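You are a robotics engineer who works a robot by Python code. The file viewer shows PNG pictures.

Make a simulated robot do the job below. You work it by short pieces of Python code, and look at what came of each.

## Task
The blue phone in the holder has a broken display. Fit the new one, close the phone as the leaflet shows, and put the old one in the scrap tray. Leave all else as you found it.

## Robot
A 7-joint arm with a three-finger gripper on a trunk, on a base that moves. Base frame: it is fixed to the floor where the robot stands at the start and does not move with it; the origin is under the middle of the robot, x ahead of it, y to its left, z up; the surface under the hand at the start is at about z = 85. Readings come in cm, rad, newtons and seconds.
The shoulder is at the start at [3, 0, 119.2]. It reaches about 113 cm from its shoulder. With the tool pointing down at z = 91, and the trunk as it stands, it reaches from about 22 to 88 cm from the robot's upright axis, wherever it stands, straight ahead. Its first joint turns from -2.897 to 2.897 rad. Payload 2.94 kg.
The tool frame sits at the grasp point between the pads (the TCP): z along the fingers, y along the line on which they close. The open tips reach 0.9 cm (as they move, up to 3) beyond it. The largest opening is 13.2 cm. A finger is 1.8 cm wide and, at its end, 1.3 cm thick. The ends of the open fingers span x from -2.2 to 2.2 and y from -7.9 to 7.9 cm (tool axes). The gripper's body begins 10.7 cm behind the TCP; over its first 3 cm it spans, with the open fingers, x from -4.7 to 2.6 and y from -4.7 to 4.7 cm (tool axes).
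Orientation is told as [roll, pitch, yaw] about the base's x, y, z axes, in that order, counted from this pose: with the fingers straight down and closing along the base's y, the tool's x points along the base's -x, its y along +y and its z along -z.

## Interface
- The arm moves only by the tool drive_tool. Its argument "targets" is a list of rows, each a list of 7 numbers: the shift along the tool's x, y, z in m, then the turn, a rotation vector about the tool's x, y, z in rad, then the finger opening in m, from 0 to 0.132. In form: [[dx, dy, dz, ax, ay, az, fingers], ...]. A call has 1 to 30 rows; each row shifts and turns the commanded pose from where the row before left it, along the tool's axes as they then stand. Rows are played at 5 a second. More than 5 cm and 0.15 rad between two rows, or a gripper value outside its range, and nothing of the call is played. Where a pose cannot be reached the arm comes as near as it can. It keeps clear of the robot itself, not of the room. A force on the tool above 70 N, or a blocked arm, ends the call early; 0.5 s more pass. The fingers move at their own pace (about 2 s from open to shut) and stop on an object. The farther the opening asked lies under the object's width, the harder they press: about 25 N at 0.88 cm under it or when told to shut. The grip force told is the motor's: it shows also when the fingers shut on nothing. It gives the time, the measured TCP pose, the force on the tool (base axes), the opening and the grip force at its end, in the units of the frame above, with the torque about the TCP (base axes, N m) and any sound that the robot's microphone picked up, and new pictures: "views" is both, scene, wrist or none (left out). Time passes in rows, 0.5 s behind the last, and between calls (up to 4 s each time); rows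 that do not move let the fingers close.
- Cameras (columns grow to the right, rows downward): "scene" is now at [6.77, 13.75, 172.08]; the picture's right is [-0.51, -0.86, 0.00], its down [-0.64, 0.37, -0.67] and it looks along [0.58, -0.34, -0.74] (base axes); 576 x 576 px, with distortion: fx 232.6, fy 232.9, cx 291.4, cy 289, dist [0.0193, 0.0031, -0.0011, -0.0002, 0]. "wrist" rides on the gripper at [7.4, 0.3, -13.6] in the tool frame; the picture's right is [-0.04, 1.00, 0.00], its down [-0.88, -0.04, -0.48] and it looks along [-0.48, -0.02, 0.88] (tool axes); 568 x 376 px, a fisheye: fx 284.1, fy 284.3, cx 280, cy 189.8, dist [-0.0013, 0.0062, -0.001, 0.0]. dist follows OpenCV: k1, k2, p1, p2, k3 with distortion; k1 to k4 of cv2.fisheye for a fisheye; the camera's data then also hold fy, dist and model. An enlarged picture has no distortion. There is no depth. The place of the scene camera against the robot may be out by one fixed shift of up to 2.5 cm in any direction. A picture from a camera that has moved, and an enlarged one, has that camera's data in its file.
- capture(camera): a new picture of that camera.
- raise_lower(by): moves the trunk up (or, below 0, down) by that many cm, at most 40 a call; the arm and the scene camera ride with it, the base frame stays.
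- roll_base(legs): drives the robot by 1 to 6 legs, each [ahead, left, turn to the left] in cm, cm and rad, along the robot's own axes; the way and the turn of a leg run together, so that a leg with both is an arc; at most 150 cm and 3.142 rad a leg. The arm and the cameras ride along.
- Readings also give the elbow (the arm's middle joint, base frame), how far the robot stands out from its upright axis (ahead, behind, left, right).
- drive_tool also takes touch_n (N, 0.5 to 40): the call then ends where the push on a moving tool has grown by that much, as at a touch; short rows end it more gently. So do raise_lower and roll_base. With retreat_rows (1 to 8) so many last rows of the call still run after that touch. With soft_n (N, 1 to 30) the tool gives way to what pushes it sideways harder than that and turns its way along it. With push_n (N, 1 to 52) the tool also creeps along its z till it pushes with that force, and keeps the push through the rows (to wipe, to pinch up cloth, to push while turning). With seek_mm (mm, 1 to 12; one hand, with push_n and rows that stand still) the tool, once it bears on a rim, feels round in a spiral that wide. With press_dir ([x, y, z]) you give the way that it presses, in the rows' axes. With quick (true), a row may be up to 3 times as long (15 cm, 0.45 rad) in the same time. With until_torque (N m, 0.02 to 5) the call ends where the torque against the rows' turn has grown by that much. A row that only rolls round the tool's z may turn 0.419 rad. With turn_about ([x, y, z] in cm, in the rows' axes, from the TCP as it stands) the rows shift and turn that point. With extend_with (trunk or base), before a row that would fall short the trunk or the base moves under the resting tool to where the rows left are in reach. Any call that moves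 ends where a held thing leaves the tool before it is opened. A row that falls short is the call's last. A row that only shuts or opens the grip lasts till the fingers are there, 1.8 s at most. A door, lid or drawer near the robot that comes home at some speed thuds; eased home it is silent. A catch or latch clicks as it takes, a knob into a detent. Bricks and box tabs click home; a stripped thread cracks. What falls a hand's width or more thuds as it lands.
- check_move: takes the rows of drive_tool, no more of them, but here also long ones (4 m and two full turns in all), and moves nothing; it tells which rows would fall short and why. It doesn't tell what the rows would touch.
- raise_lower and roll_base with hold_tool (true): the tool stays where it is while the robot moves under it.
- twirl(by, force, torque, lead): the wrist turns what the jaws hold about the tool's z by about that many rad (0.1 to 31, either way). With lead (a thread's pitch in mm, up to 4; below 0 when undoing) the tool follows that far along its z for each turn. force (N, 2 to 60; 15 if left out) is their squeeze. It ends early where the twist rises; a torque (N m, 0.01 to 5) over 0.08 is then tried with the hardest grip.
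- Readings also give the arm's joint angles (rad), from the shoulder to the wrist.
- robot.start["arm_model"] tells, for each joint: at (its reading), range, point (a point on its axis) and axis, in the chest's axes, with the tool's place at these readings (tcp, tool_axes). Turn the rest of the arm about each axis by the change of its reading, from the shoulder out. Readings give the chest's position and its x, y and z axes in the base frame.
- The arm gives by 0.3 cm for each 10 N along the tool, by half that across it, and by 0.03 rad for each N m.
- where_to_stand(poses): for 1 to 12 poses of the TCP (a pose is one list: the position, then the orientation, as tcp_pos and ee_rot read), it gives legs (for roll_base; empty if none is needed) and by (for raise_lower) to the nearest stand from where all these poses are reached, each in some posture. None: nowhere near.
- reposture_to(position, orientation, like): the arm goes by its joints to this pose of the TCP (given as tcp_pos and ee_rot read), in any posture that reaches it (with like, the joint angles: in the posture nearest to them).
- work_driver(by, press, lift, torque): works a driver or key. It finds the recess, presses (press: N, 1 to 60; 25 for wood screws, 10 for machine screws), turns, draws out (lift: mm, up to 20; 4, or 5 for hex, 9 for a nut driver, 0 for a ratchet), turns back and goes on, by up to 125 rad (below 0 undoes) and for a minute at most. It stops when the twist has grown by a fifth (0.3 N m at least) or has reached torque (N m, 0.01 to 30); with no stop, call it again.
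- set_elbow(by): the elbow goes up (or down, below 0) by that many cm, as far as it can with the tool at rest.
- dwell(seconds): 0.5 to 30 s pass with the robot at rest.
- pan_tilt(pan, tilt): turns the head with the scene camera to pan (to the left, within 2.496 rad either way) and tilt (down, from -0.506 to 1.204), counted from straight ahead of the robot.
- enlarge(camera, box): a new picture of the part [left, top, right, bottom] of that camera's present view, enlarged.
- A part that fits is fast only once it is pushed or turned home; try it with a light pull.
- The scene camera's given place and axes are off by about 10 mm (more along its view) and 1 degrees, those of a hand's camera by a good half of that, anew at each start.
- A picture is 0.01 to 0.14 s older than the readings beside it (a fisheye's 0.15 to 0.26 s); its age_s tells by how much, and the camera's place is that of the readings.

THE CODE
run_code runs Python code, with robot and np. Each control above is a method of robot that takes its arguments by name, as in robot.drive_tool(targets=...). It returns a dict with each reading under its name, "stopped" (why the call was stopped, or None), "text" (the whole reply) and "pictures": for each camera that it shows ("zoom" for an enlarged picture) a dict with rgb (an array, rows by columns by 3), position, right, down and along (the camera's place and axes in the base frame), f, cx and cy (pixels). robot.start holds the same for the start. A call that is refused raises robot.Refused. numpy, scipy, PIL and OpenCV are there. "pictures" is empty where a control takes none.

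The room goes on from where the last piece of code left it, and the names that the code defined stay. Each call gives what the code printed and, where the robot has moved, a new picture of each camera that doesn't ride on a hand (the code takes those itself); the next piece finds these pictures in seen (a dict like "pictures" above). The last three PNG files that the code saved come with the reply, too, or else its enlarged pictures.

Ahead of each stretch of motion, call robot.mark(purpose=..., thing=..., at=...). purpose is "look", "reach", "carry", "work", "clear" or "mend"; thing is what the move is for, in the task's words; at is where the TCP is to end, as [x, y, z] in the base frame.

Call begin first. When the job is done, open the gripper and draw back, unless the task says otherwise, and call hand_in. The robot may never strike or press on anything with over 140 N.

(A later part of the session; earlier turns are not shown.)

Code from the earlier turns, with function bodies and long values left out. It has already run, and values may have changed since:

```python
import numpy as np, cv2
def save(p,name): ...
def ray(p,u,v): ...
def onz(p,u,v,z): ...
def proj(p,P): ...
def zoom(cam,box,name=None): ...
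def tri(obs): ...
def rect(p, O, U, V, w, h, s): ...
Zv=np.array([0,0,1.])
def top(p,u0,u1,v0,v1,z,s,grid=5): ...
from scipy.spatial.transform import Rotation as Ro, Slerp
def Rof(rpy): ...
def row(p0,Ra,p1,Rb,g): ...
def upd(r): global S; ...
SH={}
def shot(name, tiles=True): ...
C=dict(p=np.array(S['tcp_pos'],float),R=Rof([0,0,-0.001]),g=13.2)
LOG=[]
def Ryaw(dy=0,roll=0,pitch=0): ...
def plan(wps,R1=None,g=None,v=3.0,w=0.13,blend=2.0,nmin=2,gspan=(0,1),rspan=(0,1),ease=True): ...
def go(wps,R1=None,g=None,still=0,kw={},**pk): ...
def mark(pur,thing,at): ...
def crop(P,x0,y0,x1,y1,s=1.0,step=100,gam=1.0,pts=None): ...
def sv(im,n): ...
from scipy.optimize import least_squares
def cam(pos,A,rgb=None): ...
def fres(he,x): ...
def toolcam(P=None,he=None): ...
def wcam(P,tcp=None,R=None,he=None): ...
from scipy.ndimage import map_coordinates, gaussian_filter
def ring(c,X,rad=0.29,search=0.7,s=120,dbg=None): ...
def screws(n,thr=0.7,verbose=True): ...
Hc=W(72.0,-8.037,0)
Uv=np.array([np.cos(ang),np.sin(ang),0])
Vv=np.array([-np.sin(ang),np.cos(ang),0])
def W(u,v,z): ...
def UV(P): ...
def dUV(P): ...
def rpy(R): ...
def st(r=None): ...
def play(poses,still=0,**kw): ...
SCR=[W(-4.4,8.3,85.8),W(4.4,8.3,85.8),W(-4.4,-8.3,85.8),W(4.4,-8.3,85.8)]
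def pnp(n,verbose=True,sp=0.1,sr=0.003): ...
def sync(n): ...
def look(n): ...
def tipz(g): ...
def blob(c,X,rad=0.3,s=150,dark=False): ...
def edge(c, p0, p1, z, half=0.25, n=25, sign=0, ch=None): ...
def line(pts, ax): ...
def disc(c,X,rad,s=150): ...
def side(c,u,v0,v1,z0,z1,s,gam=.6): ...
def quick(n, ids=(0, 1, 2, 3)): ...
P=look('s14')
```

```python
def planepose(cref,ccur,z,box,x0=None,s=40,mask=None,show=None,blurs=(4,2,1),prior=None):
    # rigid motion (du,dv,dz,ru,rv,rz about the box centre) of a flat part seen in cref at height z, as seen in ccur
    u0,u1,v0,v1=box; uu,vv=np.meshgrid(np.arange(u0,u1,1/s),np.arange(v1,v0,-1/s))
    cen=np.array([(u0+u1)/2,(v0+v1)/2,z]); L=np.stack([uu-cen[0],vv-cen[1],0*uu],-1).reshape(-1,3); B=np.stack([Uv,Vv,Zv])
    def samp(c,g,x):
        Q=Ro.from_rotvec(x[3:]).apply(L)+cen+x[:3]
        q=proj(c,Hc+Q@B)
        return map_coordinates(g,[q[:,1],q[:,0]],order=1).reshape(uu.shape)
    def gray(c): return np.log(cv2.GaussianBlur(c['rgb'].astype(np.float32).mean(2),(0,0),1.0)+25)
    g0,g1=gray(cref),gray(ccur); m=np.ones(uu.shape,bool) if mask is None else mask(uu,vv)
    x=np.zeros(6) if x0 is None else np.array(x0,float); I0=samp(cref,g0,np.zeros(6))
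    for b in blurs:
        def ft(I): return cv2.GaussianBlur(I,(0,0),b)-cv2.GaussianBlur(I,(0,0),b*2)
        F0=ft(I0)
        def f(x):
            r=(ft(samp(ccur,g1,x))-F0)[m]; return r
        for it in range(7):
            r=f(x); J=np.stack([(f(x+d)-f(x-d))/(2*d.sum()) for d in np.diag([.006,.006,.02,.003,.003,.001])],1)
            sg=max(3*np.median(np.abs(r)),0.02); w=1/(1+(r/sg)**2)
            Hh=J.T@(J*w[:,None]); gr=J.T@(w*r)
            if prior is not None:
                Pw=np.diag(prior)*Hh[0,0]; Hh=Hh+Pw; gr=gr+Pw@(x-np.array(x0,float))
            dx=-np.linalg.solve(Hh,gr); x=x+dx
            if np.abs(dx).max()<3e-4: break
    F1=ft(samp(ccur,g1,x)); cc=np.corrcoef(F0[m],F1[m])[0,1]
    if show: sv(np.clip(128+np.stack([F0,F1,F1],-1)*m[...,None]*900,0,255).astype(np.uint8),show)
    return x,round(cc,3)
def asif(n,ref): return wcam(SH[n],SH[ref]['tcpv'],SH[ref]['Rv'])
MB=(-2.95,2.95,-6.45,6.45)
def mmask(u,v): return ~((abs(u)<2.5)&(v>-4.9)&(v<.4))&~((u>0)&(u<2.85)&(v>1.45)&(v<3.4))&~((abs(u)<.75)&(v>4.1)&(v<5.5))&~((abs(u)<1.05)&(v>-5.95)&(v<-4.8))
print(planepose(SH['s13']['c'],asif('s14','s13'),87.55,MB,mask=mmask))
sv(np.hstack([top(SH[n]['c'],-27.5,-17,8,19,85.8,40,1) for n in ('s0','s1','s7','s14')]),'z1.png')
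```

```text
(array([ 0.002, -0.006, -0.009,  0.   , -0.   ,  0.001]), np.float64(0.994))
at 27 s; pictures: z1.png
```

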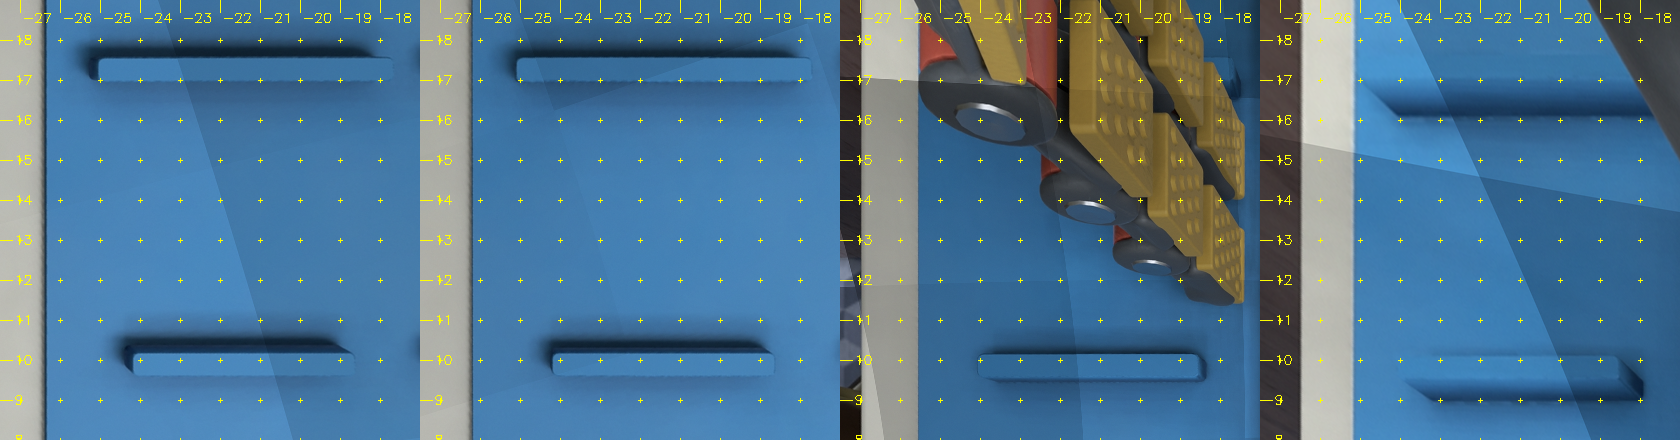

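```python
SOFF=np.array([2.3,-1.3,0.])
def scam(box=[288,288,336,336]):
    global SOFF
    z=zoom('scene',box); A=np.stack([z['right'],z['down'],z['along']])
    def mk(x):
        B=A@Ro.from_rotvec(x[3:]).as_matrix().T
        return dict(z,position=np.array(z['position'])+x[:3],right=B[0],down=B[1],along=B[2])
    c=mk(np.r_[SOFF,0,0,0]); ob={}
    for i,X in enumerate(SCR):
        px,Y,sc_,r_=ring(c,X,search=1.0)
        if sc_>.7: ob[i]=px
    o=least_squares(lambda x:np.r_[((proj(mk(x),[SCR[i] for i in ob])-list(ob.values()))/.2).ravel(),x[:3]/2,x[3:]/.015],np.r_[SOFF,0,0,0])
    print('scene',list(ob),o.x,np.abs(o.fun[:-6]).max()*.2)
    return mk(o.x)
z=zoom('scene',[288,288,336,336]); SOFF=SCR[0]-onz(z,62,413,85.8); print(SOFF)
cs=scam()
sv(side(cs,-3.25,-7.5,7.5,86.2,89.6,100),'z1.png')
```

```text
[ 2.296 -1.678 -0.   ]
scene [0, 1, 2, 3] [ 0.489  0.304  0.608 -0.007 -0.016 -0.017] 0.04215436088495039
at 27 s; pictures: z1.png
```

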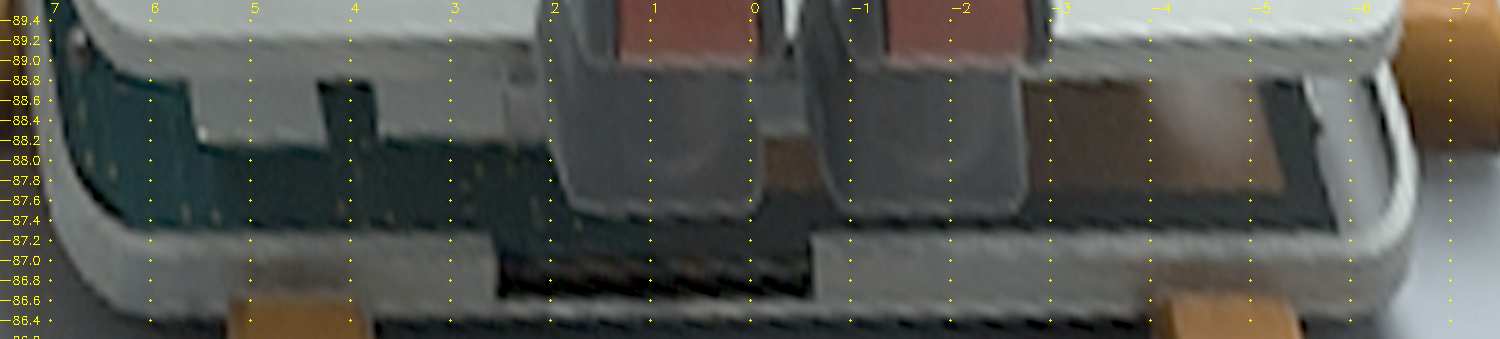

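```python
mark('carry','mid-frame with the battery',W(-22.45,-2.15,89.1))
r=go([W(-1,-0.1,92.6),W(-22.45,-2.15,92.0),W(-22.45,-2.15,89.7)],v=3.0,blend=2.5)
r=go([W(-22.45,-2.15,88.8)],v=0.15,ease=False,kw=dict(touch_n=2.5))
P=look('s15')
zoom('scene',[288,288,352,372],'z1.png');
```

```text
t 30.1 uv [-22.425  -2.215  89.51 ] rot [ 0.002 -0.002 -0.002] F [-0.1 -0.  -2. ] T [0.03 0.03 0.  ] g 6.43 24.9 stop None
   cmd [-22.45  -2.15  89.7 ] [-0.001  0.    -0.   ] meas-cmd [ 0.025 -0.065 -0.19 ]
t 31.6 uv [-22.391  -2.384  89.26 ] rot [ 0.002 -0.002 -0.002] F [ 0.4  0.4 -1.6] T [0.01 0.03 0.02] g 6.43 24.5 stop stopped in row 5: the force on the tool changed by as much as was asked; the commanded pose now lies on the row's line, as far along as the tool got
   > stopped in row 5: the force on the tool changed by as much as was asked; the commanded pose now lies on the row's line, as far along as the tool got
   cmd [-22.45  -2.15  88.8 ] [-0.001  0.    -0.   ] meas-cmd [ 0.059 -0.234  0.46 ]
screws [0, 2]
s15 vis [-22.454  -2.242  89.293] [ 0.002 -0.003  0.001] | meas [-22.391  -2.384  89.26 ] [ 0.002 -0.002 -0.002] res px 0.028000000000000004
   vis-cmd [-0.004 -0.092  0.493] [ 0.003 -0.003  0.001]
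at 32 s; pictures: scene, w.png, z1.png
```

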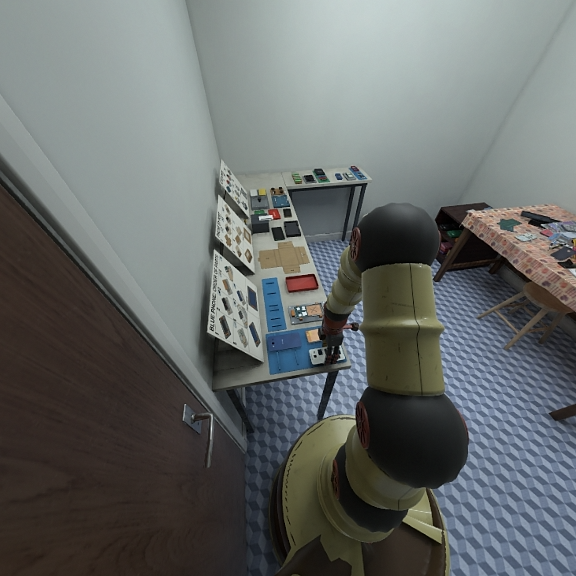

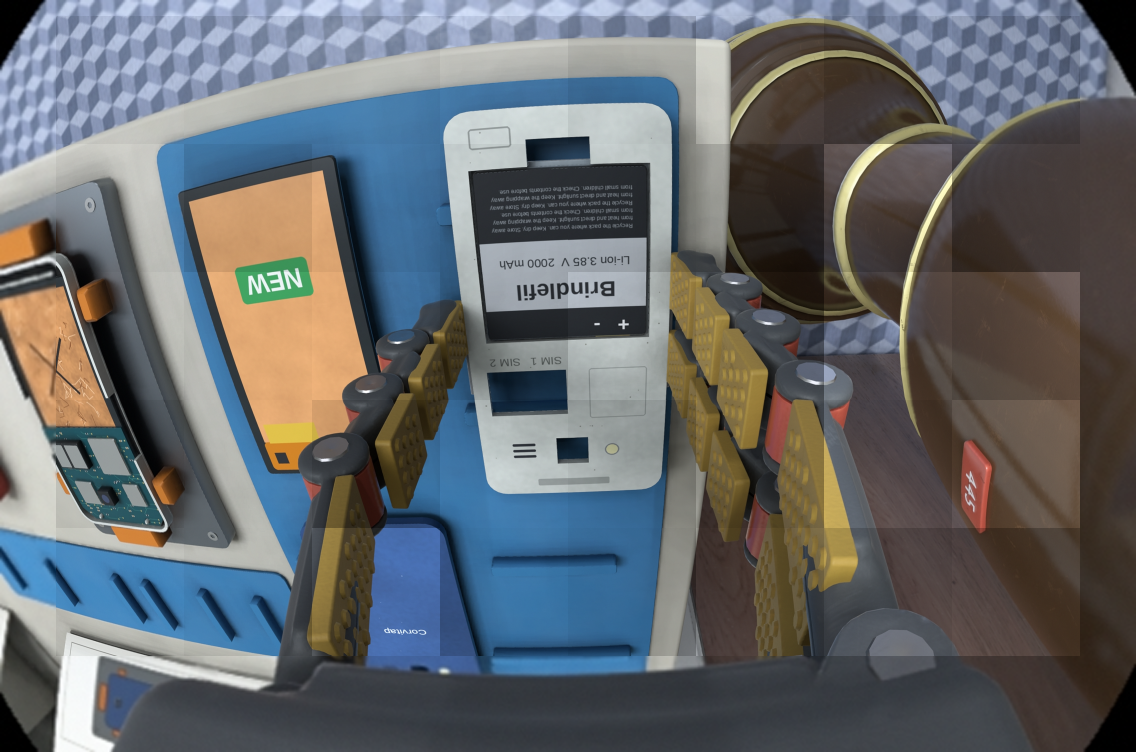

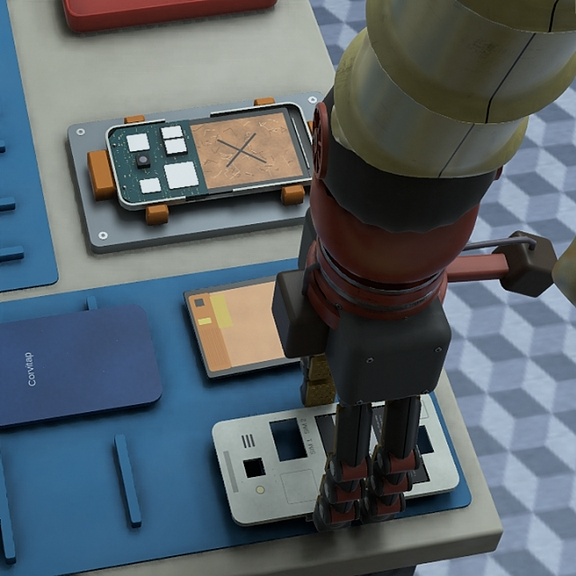

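```python
cs=scam(); CS15=cs
sv(np.hstack([top(cs,-5,5,-8,8,87.0,70,1),top(P['c'],-5,5,-8,8,87.0,70,1)]),'z1.png')
sv(np.vstack([side(cs,-3.4,-7.5,7.5,86.2,88.2,110),side(P['c'],-3.4,-7.5,7.5,86.2,88.2,110)]),'z2.png')
sv(crop(P,0,640,700,1680,1.4,gam=.7),'z3.png')
```

```text
scene [0, 1, 3] [ 0.493  0.364  0.57  -0.007 -0.016 -0.017] 0.026032289218782978
at 32 s; pictures: z1.png, z2.png, z3.png
```

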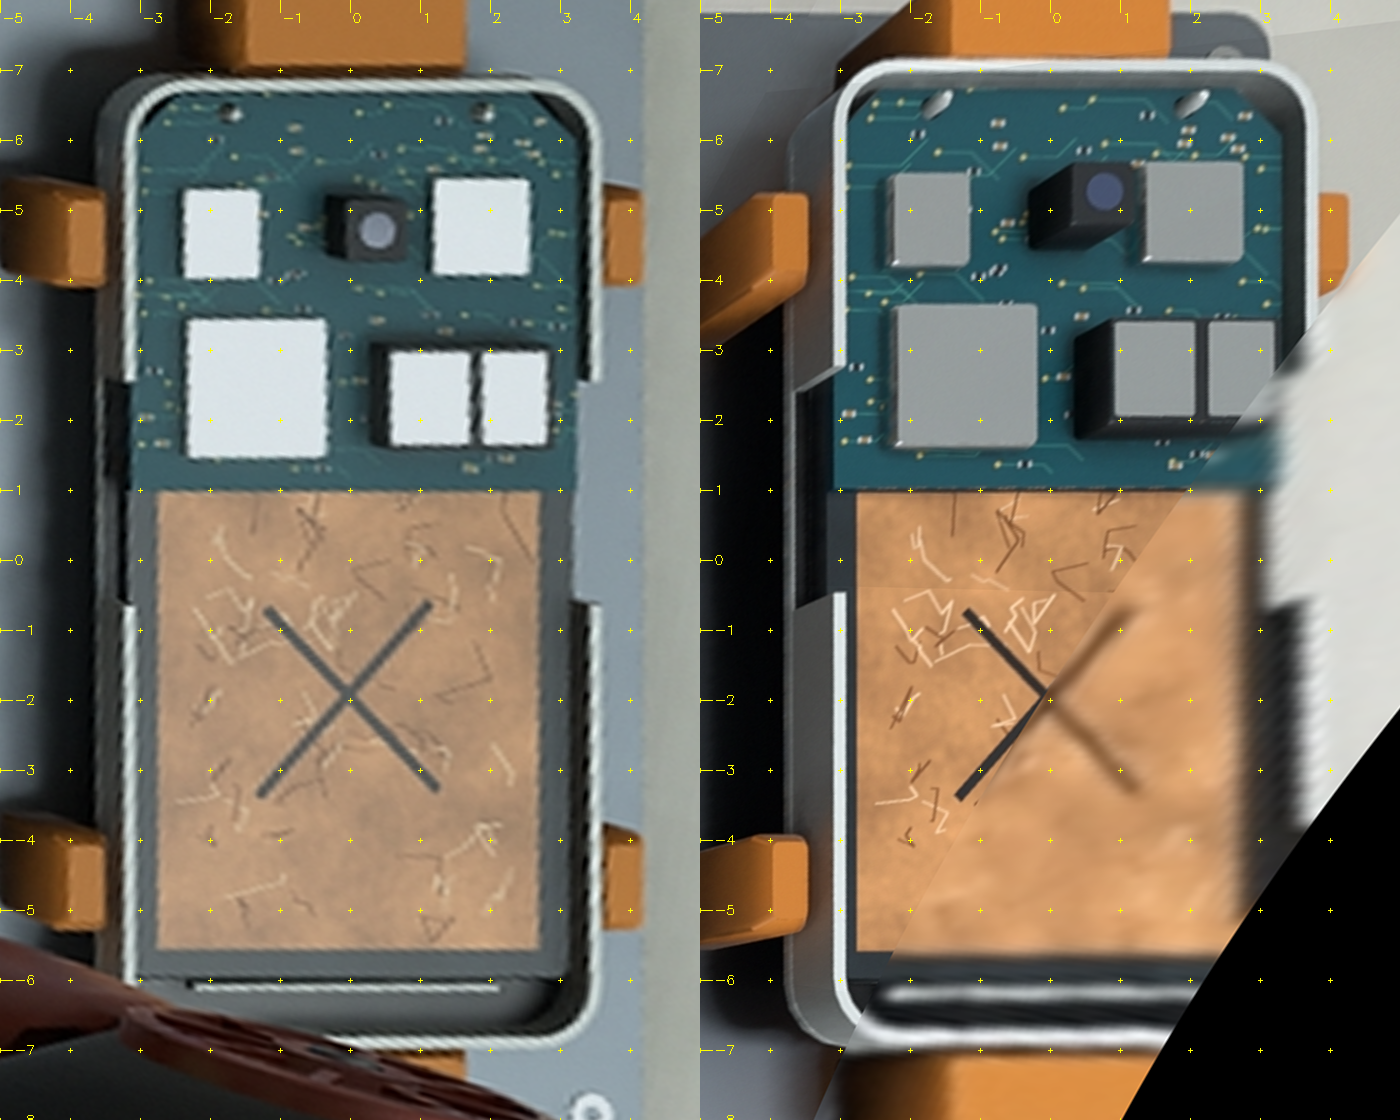

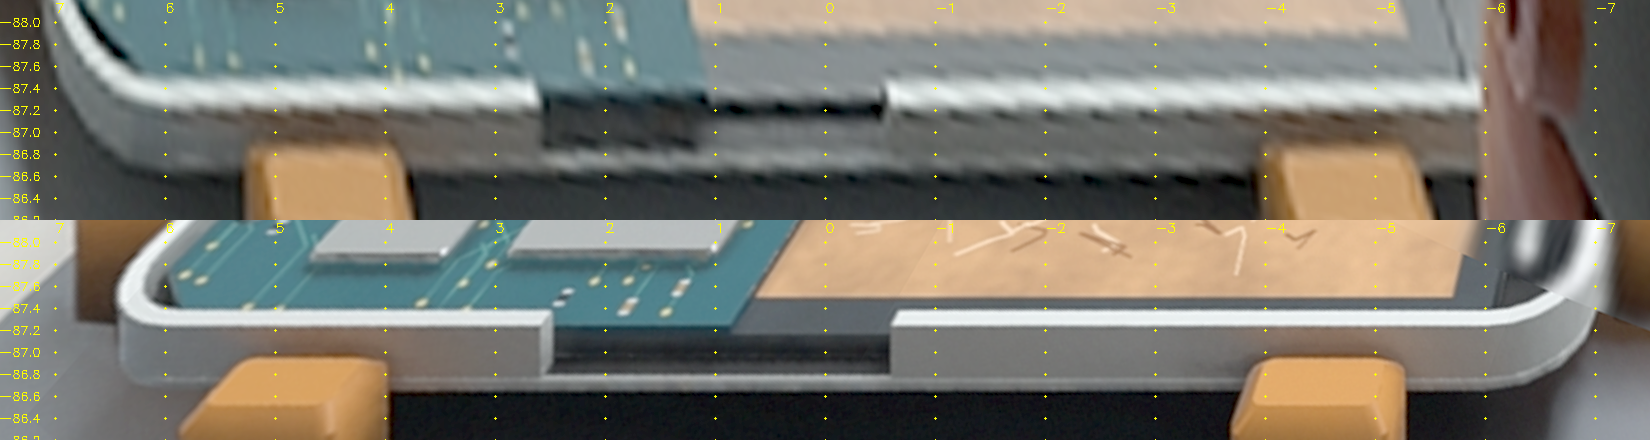

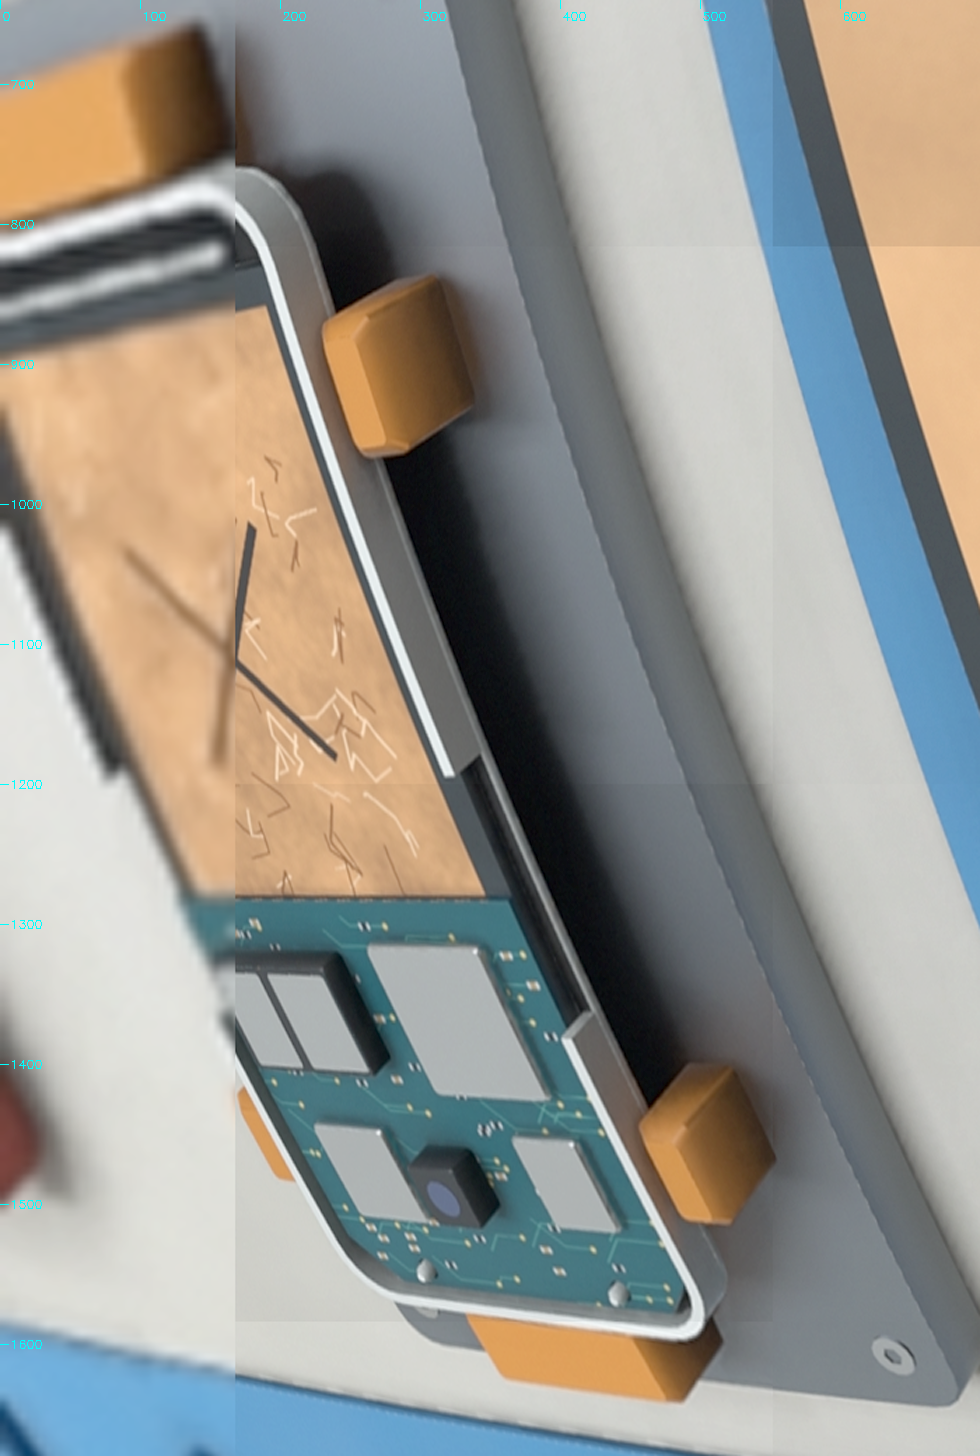

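```python
C['p']=W(-22.45,-2.15,89.30)
r=play([(W(-22.45,-2.15,89.17),C['R'],5.6)],still=2)
mark('clear','mid-frame with the battery',W(-22.45,-2.15,92))
r=play([(C['p'],C['R'],7.3)])
P=look('s16')
print(planepose(SH['s9']['c'],P['c'],87.55,MB,x0=[-22.45,-2.2,-1.2,0,0,0],mask=mmask,blurs=(8,4,2,1)))
mark('reach','main board',W(0,5.45,90.2))
r=go([W(-22.45,-2.15,92.0),W(-8,2.7,93.8),W(0,5.45,93.0)],Ryaw(0),1.8,still=2,v=3.0,blend=2.5,gspan=(0.12,1))
P=look('s17')
sv(crop(P,1300,600,2100,1400,1.4,gam=.8),'z1.png')
```

```text
t 32.2 uv [-22.41   -2.392  89.23 ] rot [-0.001 -0.002 -0.002] F [-0.9 -0.9  3.9] T [ 0.06 -0.08  0.02] g 6.43 24.7 stop None
   > mean force: [-1.28, 0.29, 2.92]
   cmd [-22.45  -2.15  89.17] [-0.001  0.    -0.   ] meas-cmd [ 0.04  -0.242  0.06 ]
t 33.4 uv [-22.287  -2.268  89.16 ] rot [ 0.001 -0.002 -0.002] F [-0.1  0.7  0.3] T [-0.01  0.01 -0.01] g 7.29 0.1 stop None
   > mean force: [-0.13, -0.08, 0.74]
   cmd [-22.45  -2.15  89.17] [-0.001  0.    -0.   ] meas-cmd [ 0.163 -0.118 -0.01 ]
screws [0, 2]
s16 vis [-22.407  -2.254  89.239] [ 0.    -0.003 -0.001] | meas [-22.287  -2.268  89.16 ] [ 0.001 -0.002 -0.002] res px 0.05600000000000001
   vis-cmd [ 0.043 -0.104  0.069] [ 0.001 -0.003 -0.001]
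(array([-22.437,  -2.177,  -1.185,   0.002,  -0.04 ,   0.   ]), np.float64(0.991))
t 36.3 uv [ 0.148  5.549 92.99 ] rot [ 0.005  0.001 -0.001] F [0.7 0.2 0.1] T [-0.   -0.02  0.  ] g 1.8 0.0 stop None
   > mean force: [0.15, -0.12, -0.07]
   cmd [ 0.    5.45 93.  ] [-0.  0.  0.] meas-cmd [ 0.148  0.099 -0.01 ]
screws []
   vis-cmd [ 0.148  0.099 -0.01 ] [ 0.005  0.001 -0.001]
at 36 s; pictures: scene, w.png, z1.png
```

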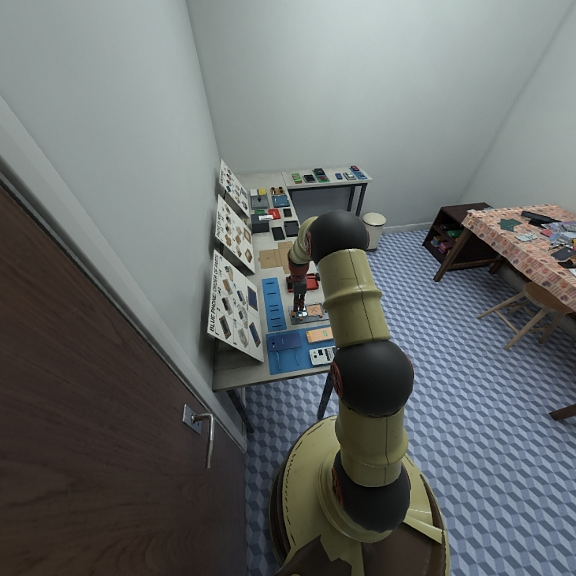

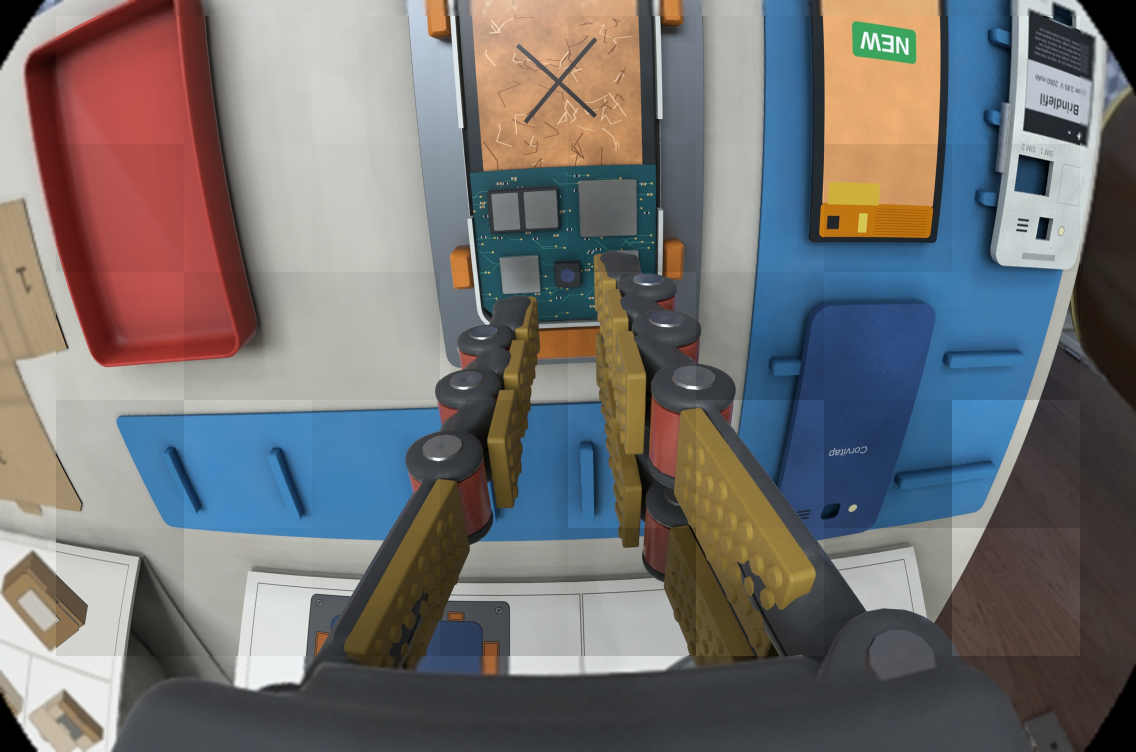

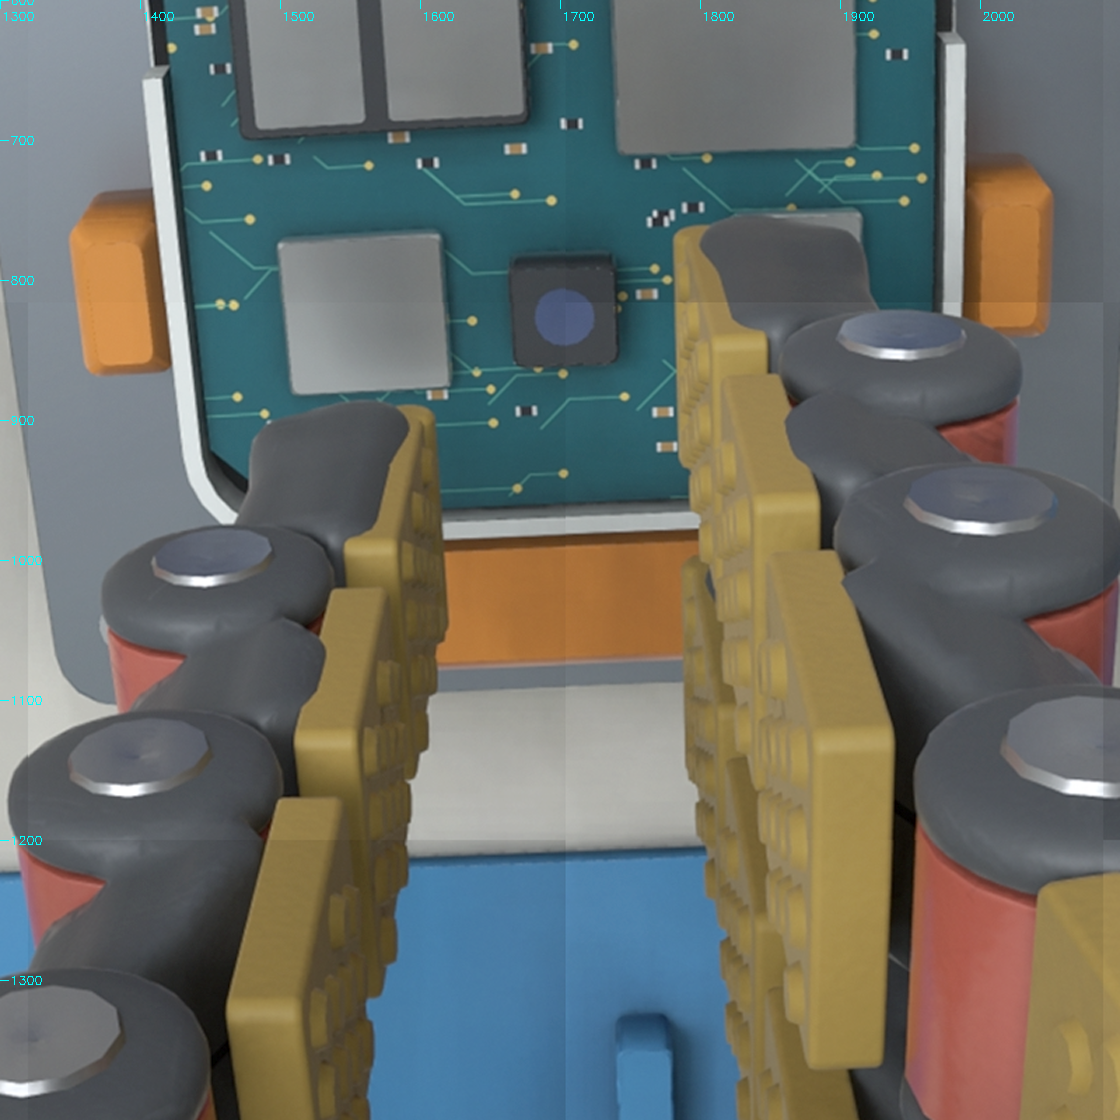

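```python
tc=toolcam()
for px,x in (((1609,891),.898),((1781,763),2.194),((1788,999),-.398)):
    o,d=ray(tc,*px); print(o+d*(x-o[0])/d[0],tipz(1.8))
ED=dict(pl=(0,-5.2,-3,3,85.78,.15),pr=(0,5.2,-3,3,85.78,.15),pb=(1,-9.1,-4,4,85.78,.15),
        rl=(0,-3.4,-3.4,-1,87.26,.06),rr=(0,3.4,-3.4,-1.2,87.26,.06),
        m1=(0,-8.15,-6,2,85.2,.25),m2=(1,11.7,-2,2.5,85.2,.3),m2b=(1,11.7,12,18,85.2,.3),m3=(1,19.95,-2,2.5,85.2,.3))
def emeas(c,e,n=15):
    ax,off,a,b,z,half=e[:6]
    p0,p1=((off,a),(off,b)) if ax==0 else ((a,off),(b,off))
    return edge(c,p0,p1,z,half=half,n=n,sign=e[6] if len(e)>6 else 0)
for k,e in ED.items():
    print(k,[(n,round(float(np.median(emeas(SH[n]['c'],e)[:,e[0]])),3)) for n in ('s2','s3','s8','s9','s13','s14','s17')])
sv(top(P['c'],-6,6,-4,10,87.26,80,1),'z1.png')
```

```text
[ 0.898 -0.904  2.891] 2.878112733758795
[2.194 0.897 2.893] 2.878112733758795
[-0.398  0.908  2.89 ] 2.878112733758795
pl [('s2', -5.174), ('s3', -5.234), ('s8', -5.186), ('s9', -5.186), ('s13', -5.19), ('s14', -5.19), ('s17', -5.114)]
pr [('s2', 5.194), ('s3', 5.19), ('s8', 5.17), ('s9', 5.19), ('s13', 5.19), ('s14', 5.194), ('s17', 5.238)]
pb [('s2', -9.17), ('s3', -9.17), ('s8', -9.046), ('s9', -9.174), ('s13', -9.174), ('s14', -9.17), ('s17', -8.95)]
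rl [('s2', -3.432), ('s3', -3.448), ('s8', -3.412), ('s9', -3.408), ('s13', -3.408), ('s14', -3.404), ('s17', -3.368)]
rr [('s2', 3.4), ('s3', 3.392), ('s8', 3.38), ('s9', 3.396), ('s13', 3.396), ('s14', 3.408), ('s17', 3.44)]
m1 [('s2', -8.024), ('s3', -8.224), ('s8', -8.2), ('s9', -8.272), ('s13', -8.132), ('s14', -8.204), ('s17', -8.22)]
m2 [('s2', 11.496), ('s3', 11.448), ('s8', 11.516), ('s9', 11.444), ('s13', 11.448), ('s14', 11.468), ('s17', 11.42)]
m2b [('s2', 11.628), ('s3', 11.46), ('s8', 11.42), ('s9', 11.456), ('s13', 11.448), ('s14', 11.46), ('s17', 11.424)]
m3 [('s2', 19.802), ('s3', 19.722), ('s8', 19.83), ('s9', 19.726), ('s13', 19.722), ('s14', 19.746), ('s17', 19.81)]
at 36 s; pictures: z1.png
```

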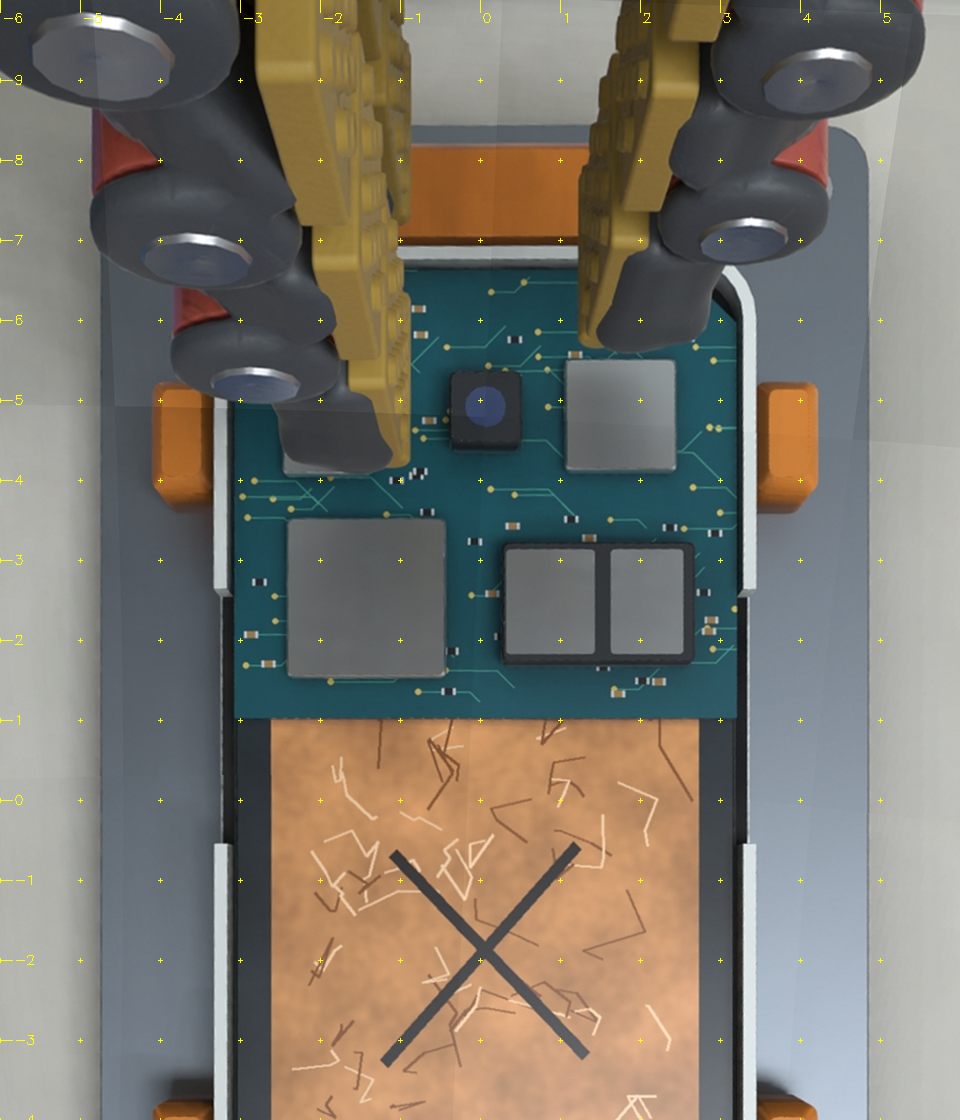

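```python
ZR=87.26
# (axis, offset, from, to, z, half, sign); sign is of the brightness step along +u (axis 0) or along -v (axis 1)
RIM=[(0,-3.4,-5.8,-0.8,ZR,.2,1),(0,3.4,-5.8,-0.8,ZR,.2,-1),(0,-3.25,-5.8,-0.8,ZR,.2,-1),(0,3.25,-5.8,-0.8,ZR,.2,1),
     (0,-3.4,2.8,5.8,ZR,.2,1),(0,3.4,2.8,5.8,ZR,.2,-1),(0,-3.25,2.8,5.8,ZR,.2,-1),(0,3.25,2.8,5.8,ZR,.2,1),
     (1,6.9,-2.3,2.3,ZR,.2,1),(1,6.75,-2.3,2.3,ZR,.2,-1),(1,-0.6,-3.35,-3.3,ZR,.25,1),(1,-0.6,3.3,3.35,ZR,.25,1)]
PLATE=[(0,-5.19,-6,6,85.78,.2,-1),(0,5.19,-6,6,85.78,.2,1)]
def epnp(n,edges=None,sp=0.1,sr=0.002):
    P=SH[n]; edges=RIM+PLATE if edges is None else edges; ids=sorted(P['scr'])
    x=np.r_[P['tcpv']-P['tcp'],Ro.from_matrix(P['Rv']@P['R'].T).as_rotvec()]
    def mk(x): return wcam(P,P['tcp']+x[:3],Ro.from_rotvec(x[3:]).as_matrix()@P['R'])
    for it,(hs,fs) in enumerate(((1,4),(.3,1.2))):
        c=mk(x); A=np.stack([c['right'],c['down'],c['along']]); D=[];AX=[];OFF=[];ZZ=[];EI=[]
        for j,e in enumerate(edges):
            pts=emeas(c,e[:5]+(e[5]*hs,)+e[6:],n=14 if e[3]-e[2]>1 else 4)
            for q in pts:
                X=W(q[0],q[1],e[4]); px=proj(c,X)[0]
                if 170<px[0]<3230 and 50<px[1]<1950:
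                    D.append(A@(X-c['position'])); AX.append(e[0]); OFF.append(e[1]); ZZ.append(e[4]); EI.append(j)
        D,AX,OFF,ZZ,EI=map(np.array,(D,AX,OFF,ZZ,EI))
        def er(x):
            c=mk(x); d=D@np.stack([c['right'],c['down'],c['along']]); X=c['position']+d*((ZZ-c['position'][2])/d[:,2])[:,None]-Hc
            return np.where(AX==0,X@Uv,X@Vv)-OFF
        def f(x):
            r=er(x)/0.012; r=np.sign(r)*fs*np.sqrt(np.log1p((r/fs)**2))
            s_=((proj(mk(x),[SCR[i] for i in ids])-[P['scr'][i] for i in ids])/0.3).ravel() if ids else []
            return np.r_[r*.6,s_,x[:3]/sp,x[3:]/sr]
        x=least_squares(f,x,x_scale=[1,1,1,.05,.05,.05]).x
    e_=er(x); print('edge res',[round(float(np.median(e_[EI==j])),3) for j in sorted(set(EI))])
    P['tcpv']=P['tcp']+x[:3]; P['Rv']=Ro.from_rotvec(x[3:]).as_matrix()@P['R']; P['c']=mk(x)
    print(n,'vis',UV(P['tcpv']),rpy(P['Rv']).round(4),'vis-cmd',dUV(P['tcpv']-C['p']),(rpy(P['Rv'])-rpy(C['R'])).round(4))
    return P['c']
c=epnp('s17')
def lens(c,X):
    im,O=disc(c,X,0.5); m=((im[...,2]-im[...,1])>18)&((im[...,1]-im[...,0])<25)
    n_,lab,stt,cen=cv2.connectedComponentsWithStats(m.astype(np.uint8)); i=1+np.argmax(stt[1:,4]); return proj(c,O+cen[i][0]/150*Uv-cen[i][1]/150*Vv)[0]
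Y,e=tri([(SH[n]['c'],*lens(SH[n]['c'],W(0,4.8,87.52))) for n in ('s7','s9','s15','s16','s17')]); print('lens',UV(Y),e)
sv(np.hstack([top(SH[n]['c'],-3.8,3.8,-1.5,7.3,87.04,100,1) for n in ('s16','s17')]),'z1.png')
```

```text
edge res [0.001, -0.0, 0.013, -0.012, -0.008, 0.003, 0.008, -0.011, 0.007, -0.025, 0.006, -0.001, -0.004, 0.009]
s17 vis [ 0.094  5.489 93.074] [ 0.006  0.001 -0.001] vis-cmd [0.094 0.039 0.074] [ 0.006  0.001 -0.001]
lens [ 0.005  4.801 87.517] [0.004, 0.006, 0.005, 0.007, 0.006]
at 36 s; pictures: z1.png
```

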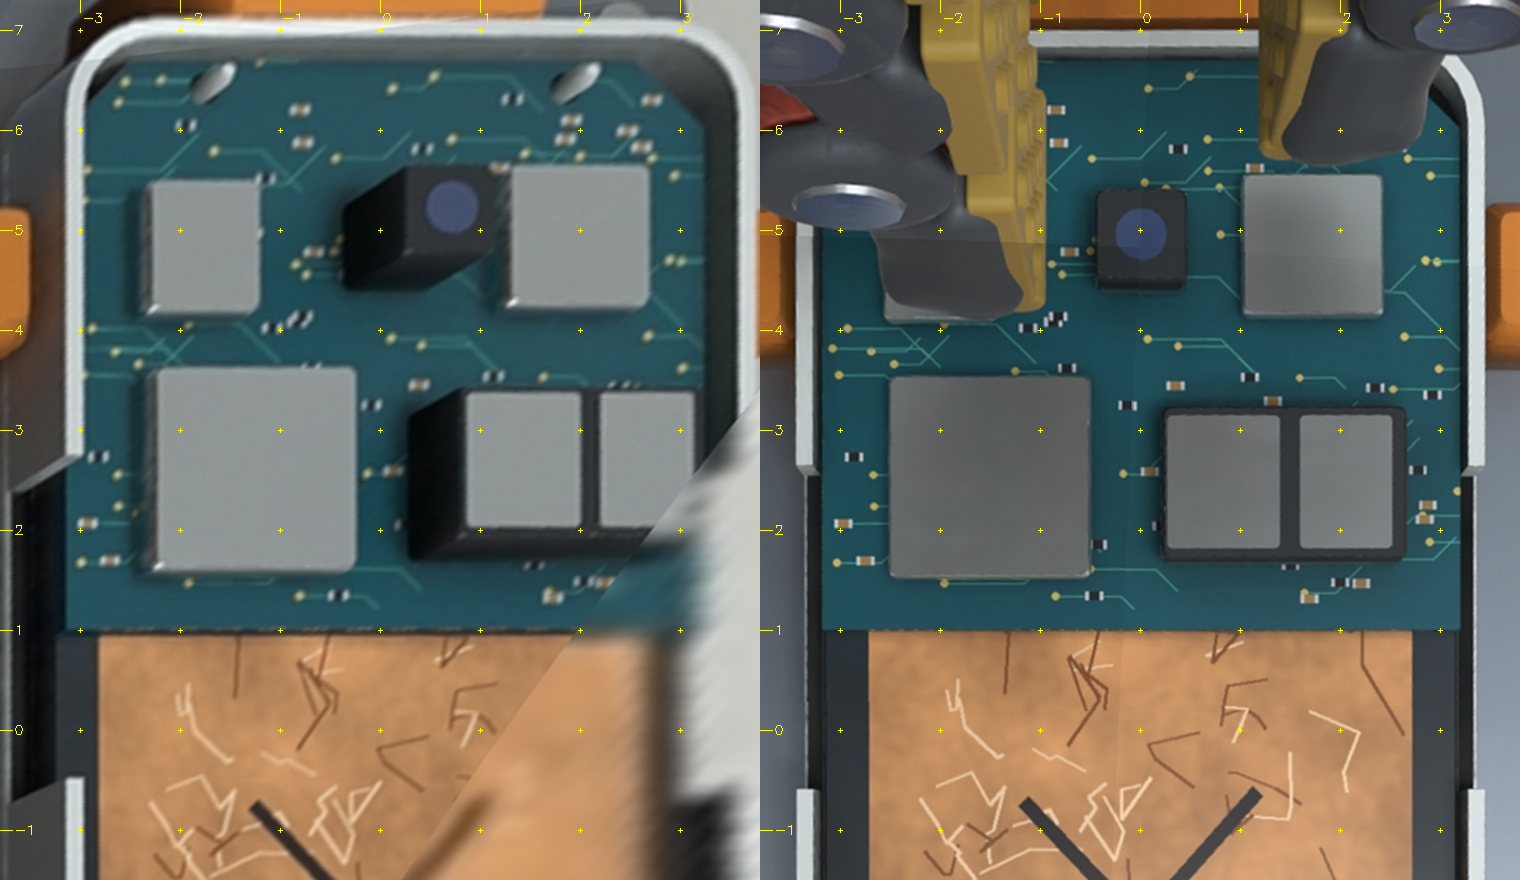

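```python
def psync(n,k=0.6):
    P=SH[n]; C['p']=C['p']+k*(P['tcpv']-C['p']); C['R']=Ro.from_rotvec(k*Ro.from_matrix(P['Rv']@C['R'].T).as_rotvec()).as_matrix()@C['R']
psync('s17')
mark('reach','main board',W(0,5.45,90.1))
r=go([W(0,5.45,90.24)],Ryaw(0),1.45,still=1,v=1.0)
P=look('s18'); c=epnp('s18')
sv(crop(P,1250,400,2150,1300,1.1,gam=.8),'w.png')
```

```text
t 37.4 uv [ 0.13   5.295 90.1  ] rot [-0.002  0.003  0.001] F [ 0.7 -0.5  2. ] T [-0.    0.03  0.  ] g 1.34 0.0 stop None
   cmd [ 0.    5.45 90.24] [-0.  0. -0.] meas-cmd [ 0.13  -0.155 -0.14 ]
screws []
   vis-cmd [ 0.13  -0.155 -0.14 ] [-0.002  0.003  0.001]
edge res [-0.02, 0.003, -0.015, -0.002, 0.027, 0.008, -0.017, -0.005, 0.015, -0.011, 0.005, 0.06, 0.004, -0.001]
s18 vis [ 0.021  5.433 90.158] [-0.001  0.002 -0.001] vis-cmd [ 0.021 -0.017 -0.082] [-0.001  0.002 -0.001]
at 37 s; pictures: scene, w.png
```

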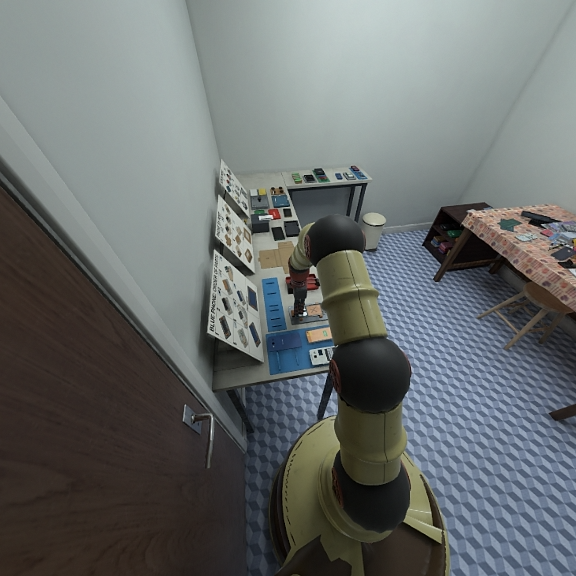

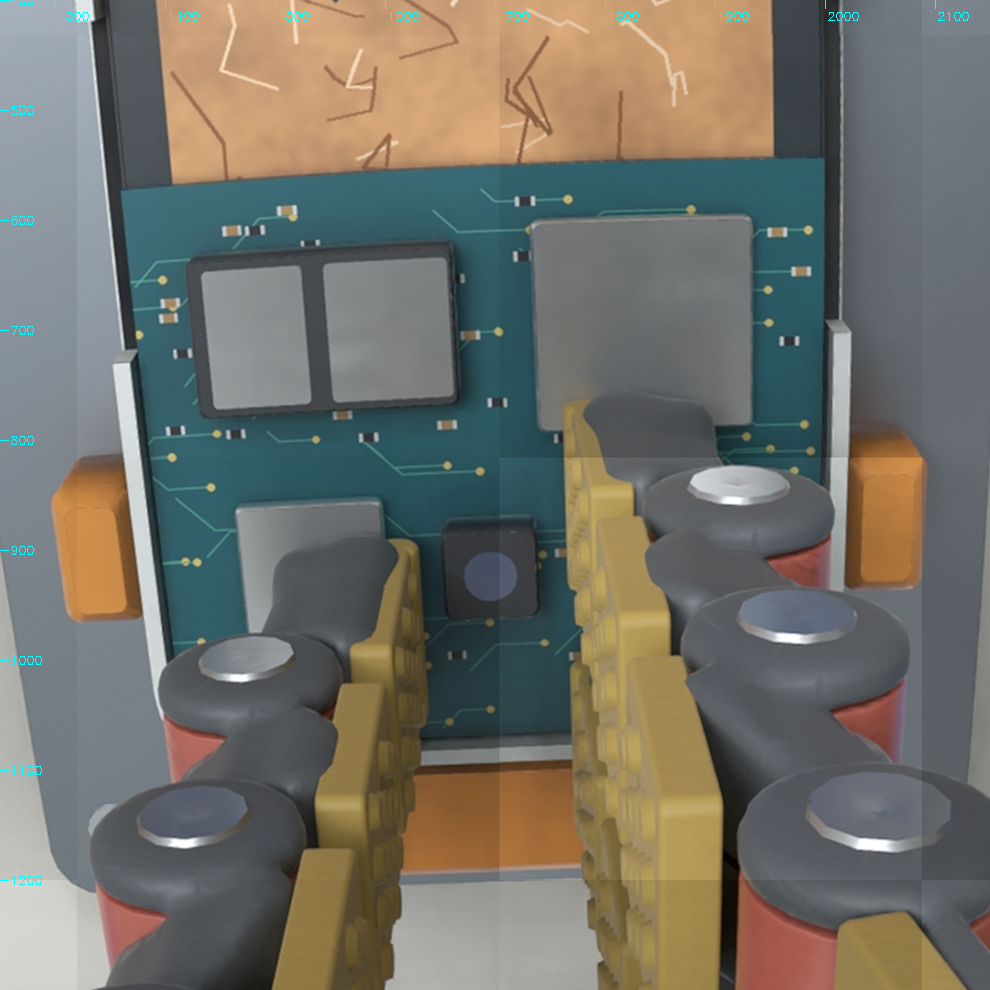

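```python
r=play([(W(0,5.45,90.19),Ryaw(0),0.15)],still=4)
P=look('s19'); c=epnp('s19')
BB=(-3.0,3.0,1.15,5.6)
def bmask(u,v): return ~((u>-2.6)&(u<-.4)&(v>1.5)&(v<3.65))&~((u>.1)&(u<2.8)&(v>1.6)&(v<3.4))&~((u<2.5)&(v>3.95))&~((u<-.3)&(v>3.0))
print(planepose(SH['s17']['c'],c,87.05,BB,mask=bmask,s=60))
sv(crop(P,1250,400,2150,1300,1.1,gam=.8),'w.png')
```

```text
t 39.2 uv [ 0.061  5.279 90.08 ] rot [-0.     0.001  0.001] F [-0.1  1.   3.1] T [0.01 0.05 0.03] g 0.9 24.6 stop None
   > mean force: [0.23, 0.31, 3.12]
   cmd [ 0.    5.45 90.19] [0. 0. 0.] meas-cmd [ 0.061 -0.171 -0.11 ]
screws [1]
s19 vis [-0.021  5.374 90.111] [0.    0.001 0.001] | meas [ 0.061  5.279 90.08 ] [-0.     0.001  0.001] res px 0.020000000000000004
   vis-cmd [-0.021 -0.076 -0.079] [0.    0.001 0.001]
edge res [-0.002, 0.001, 0.01, -0.007, -0.004, 0.001, 0.012, -0.011, 0.017, -0.008, 0.003, -0.001, -0.004, 0.008]
s19 vis [-0.052  5.319 90.236] [ 0.001  0.001 -0.   ] vis-cmd [-0.052 -0.131  0.046] [ 0.001  0.001 -0.   ]
(array([-0.063,  0.009,  0.004,  0.001,  0.002, -0.002]), np.float64(0.99))
at 39 s; pictures: scene, w.png
```

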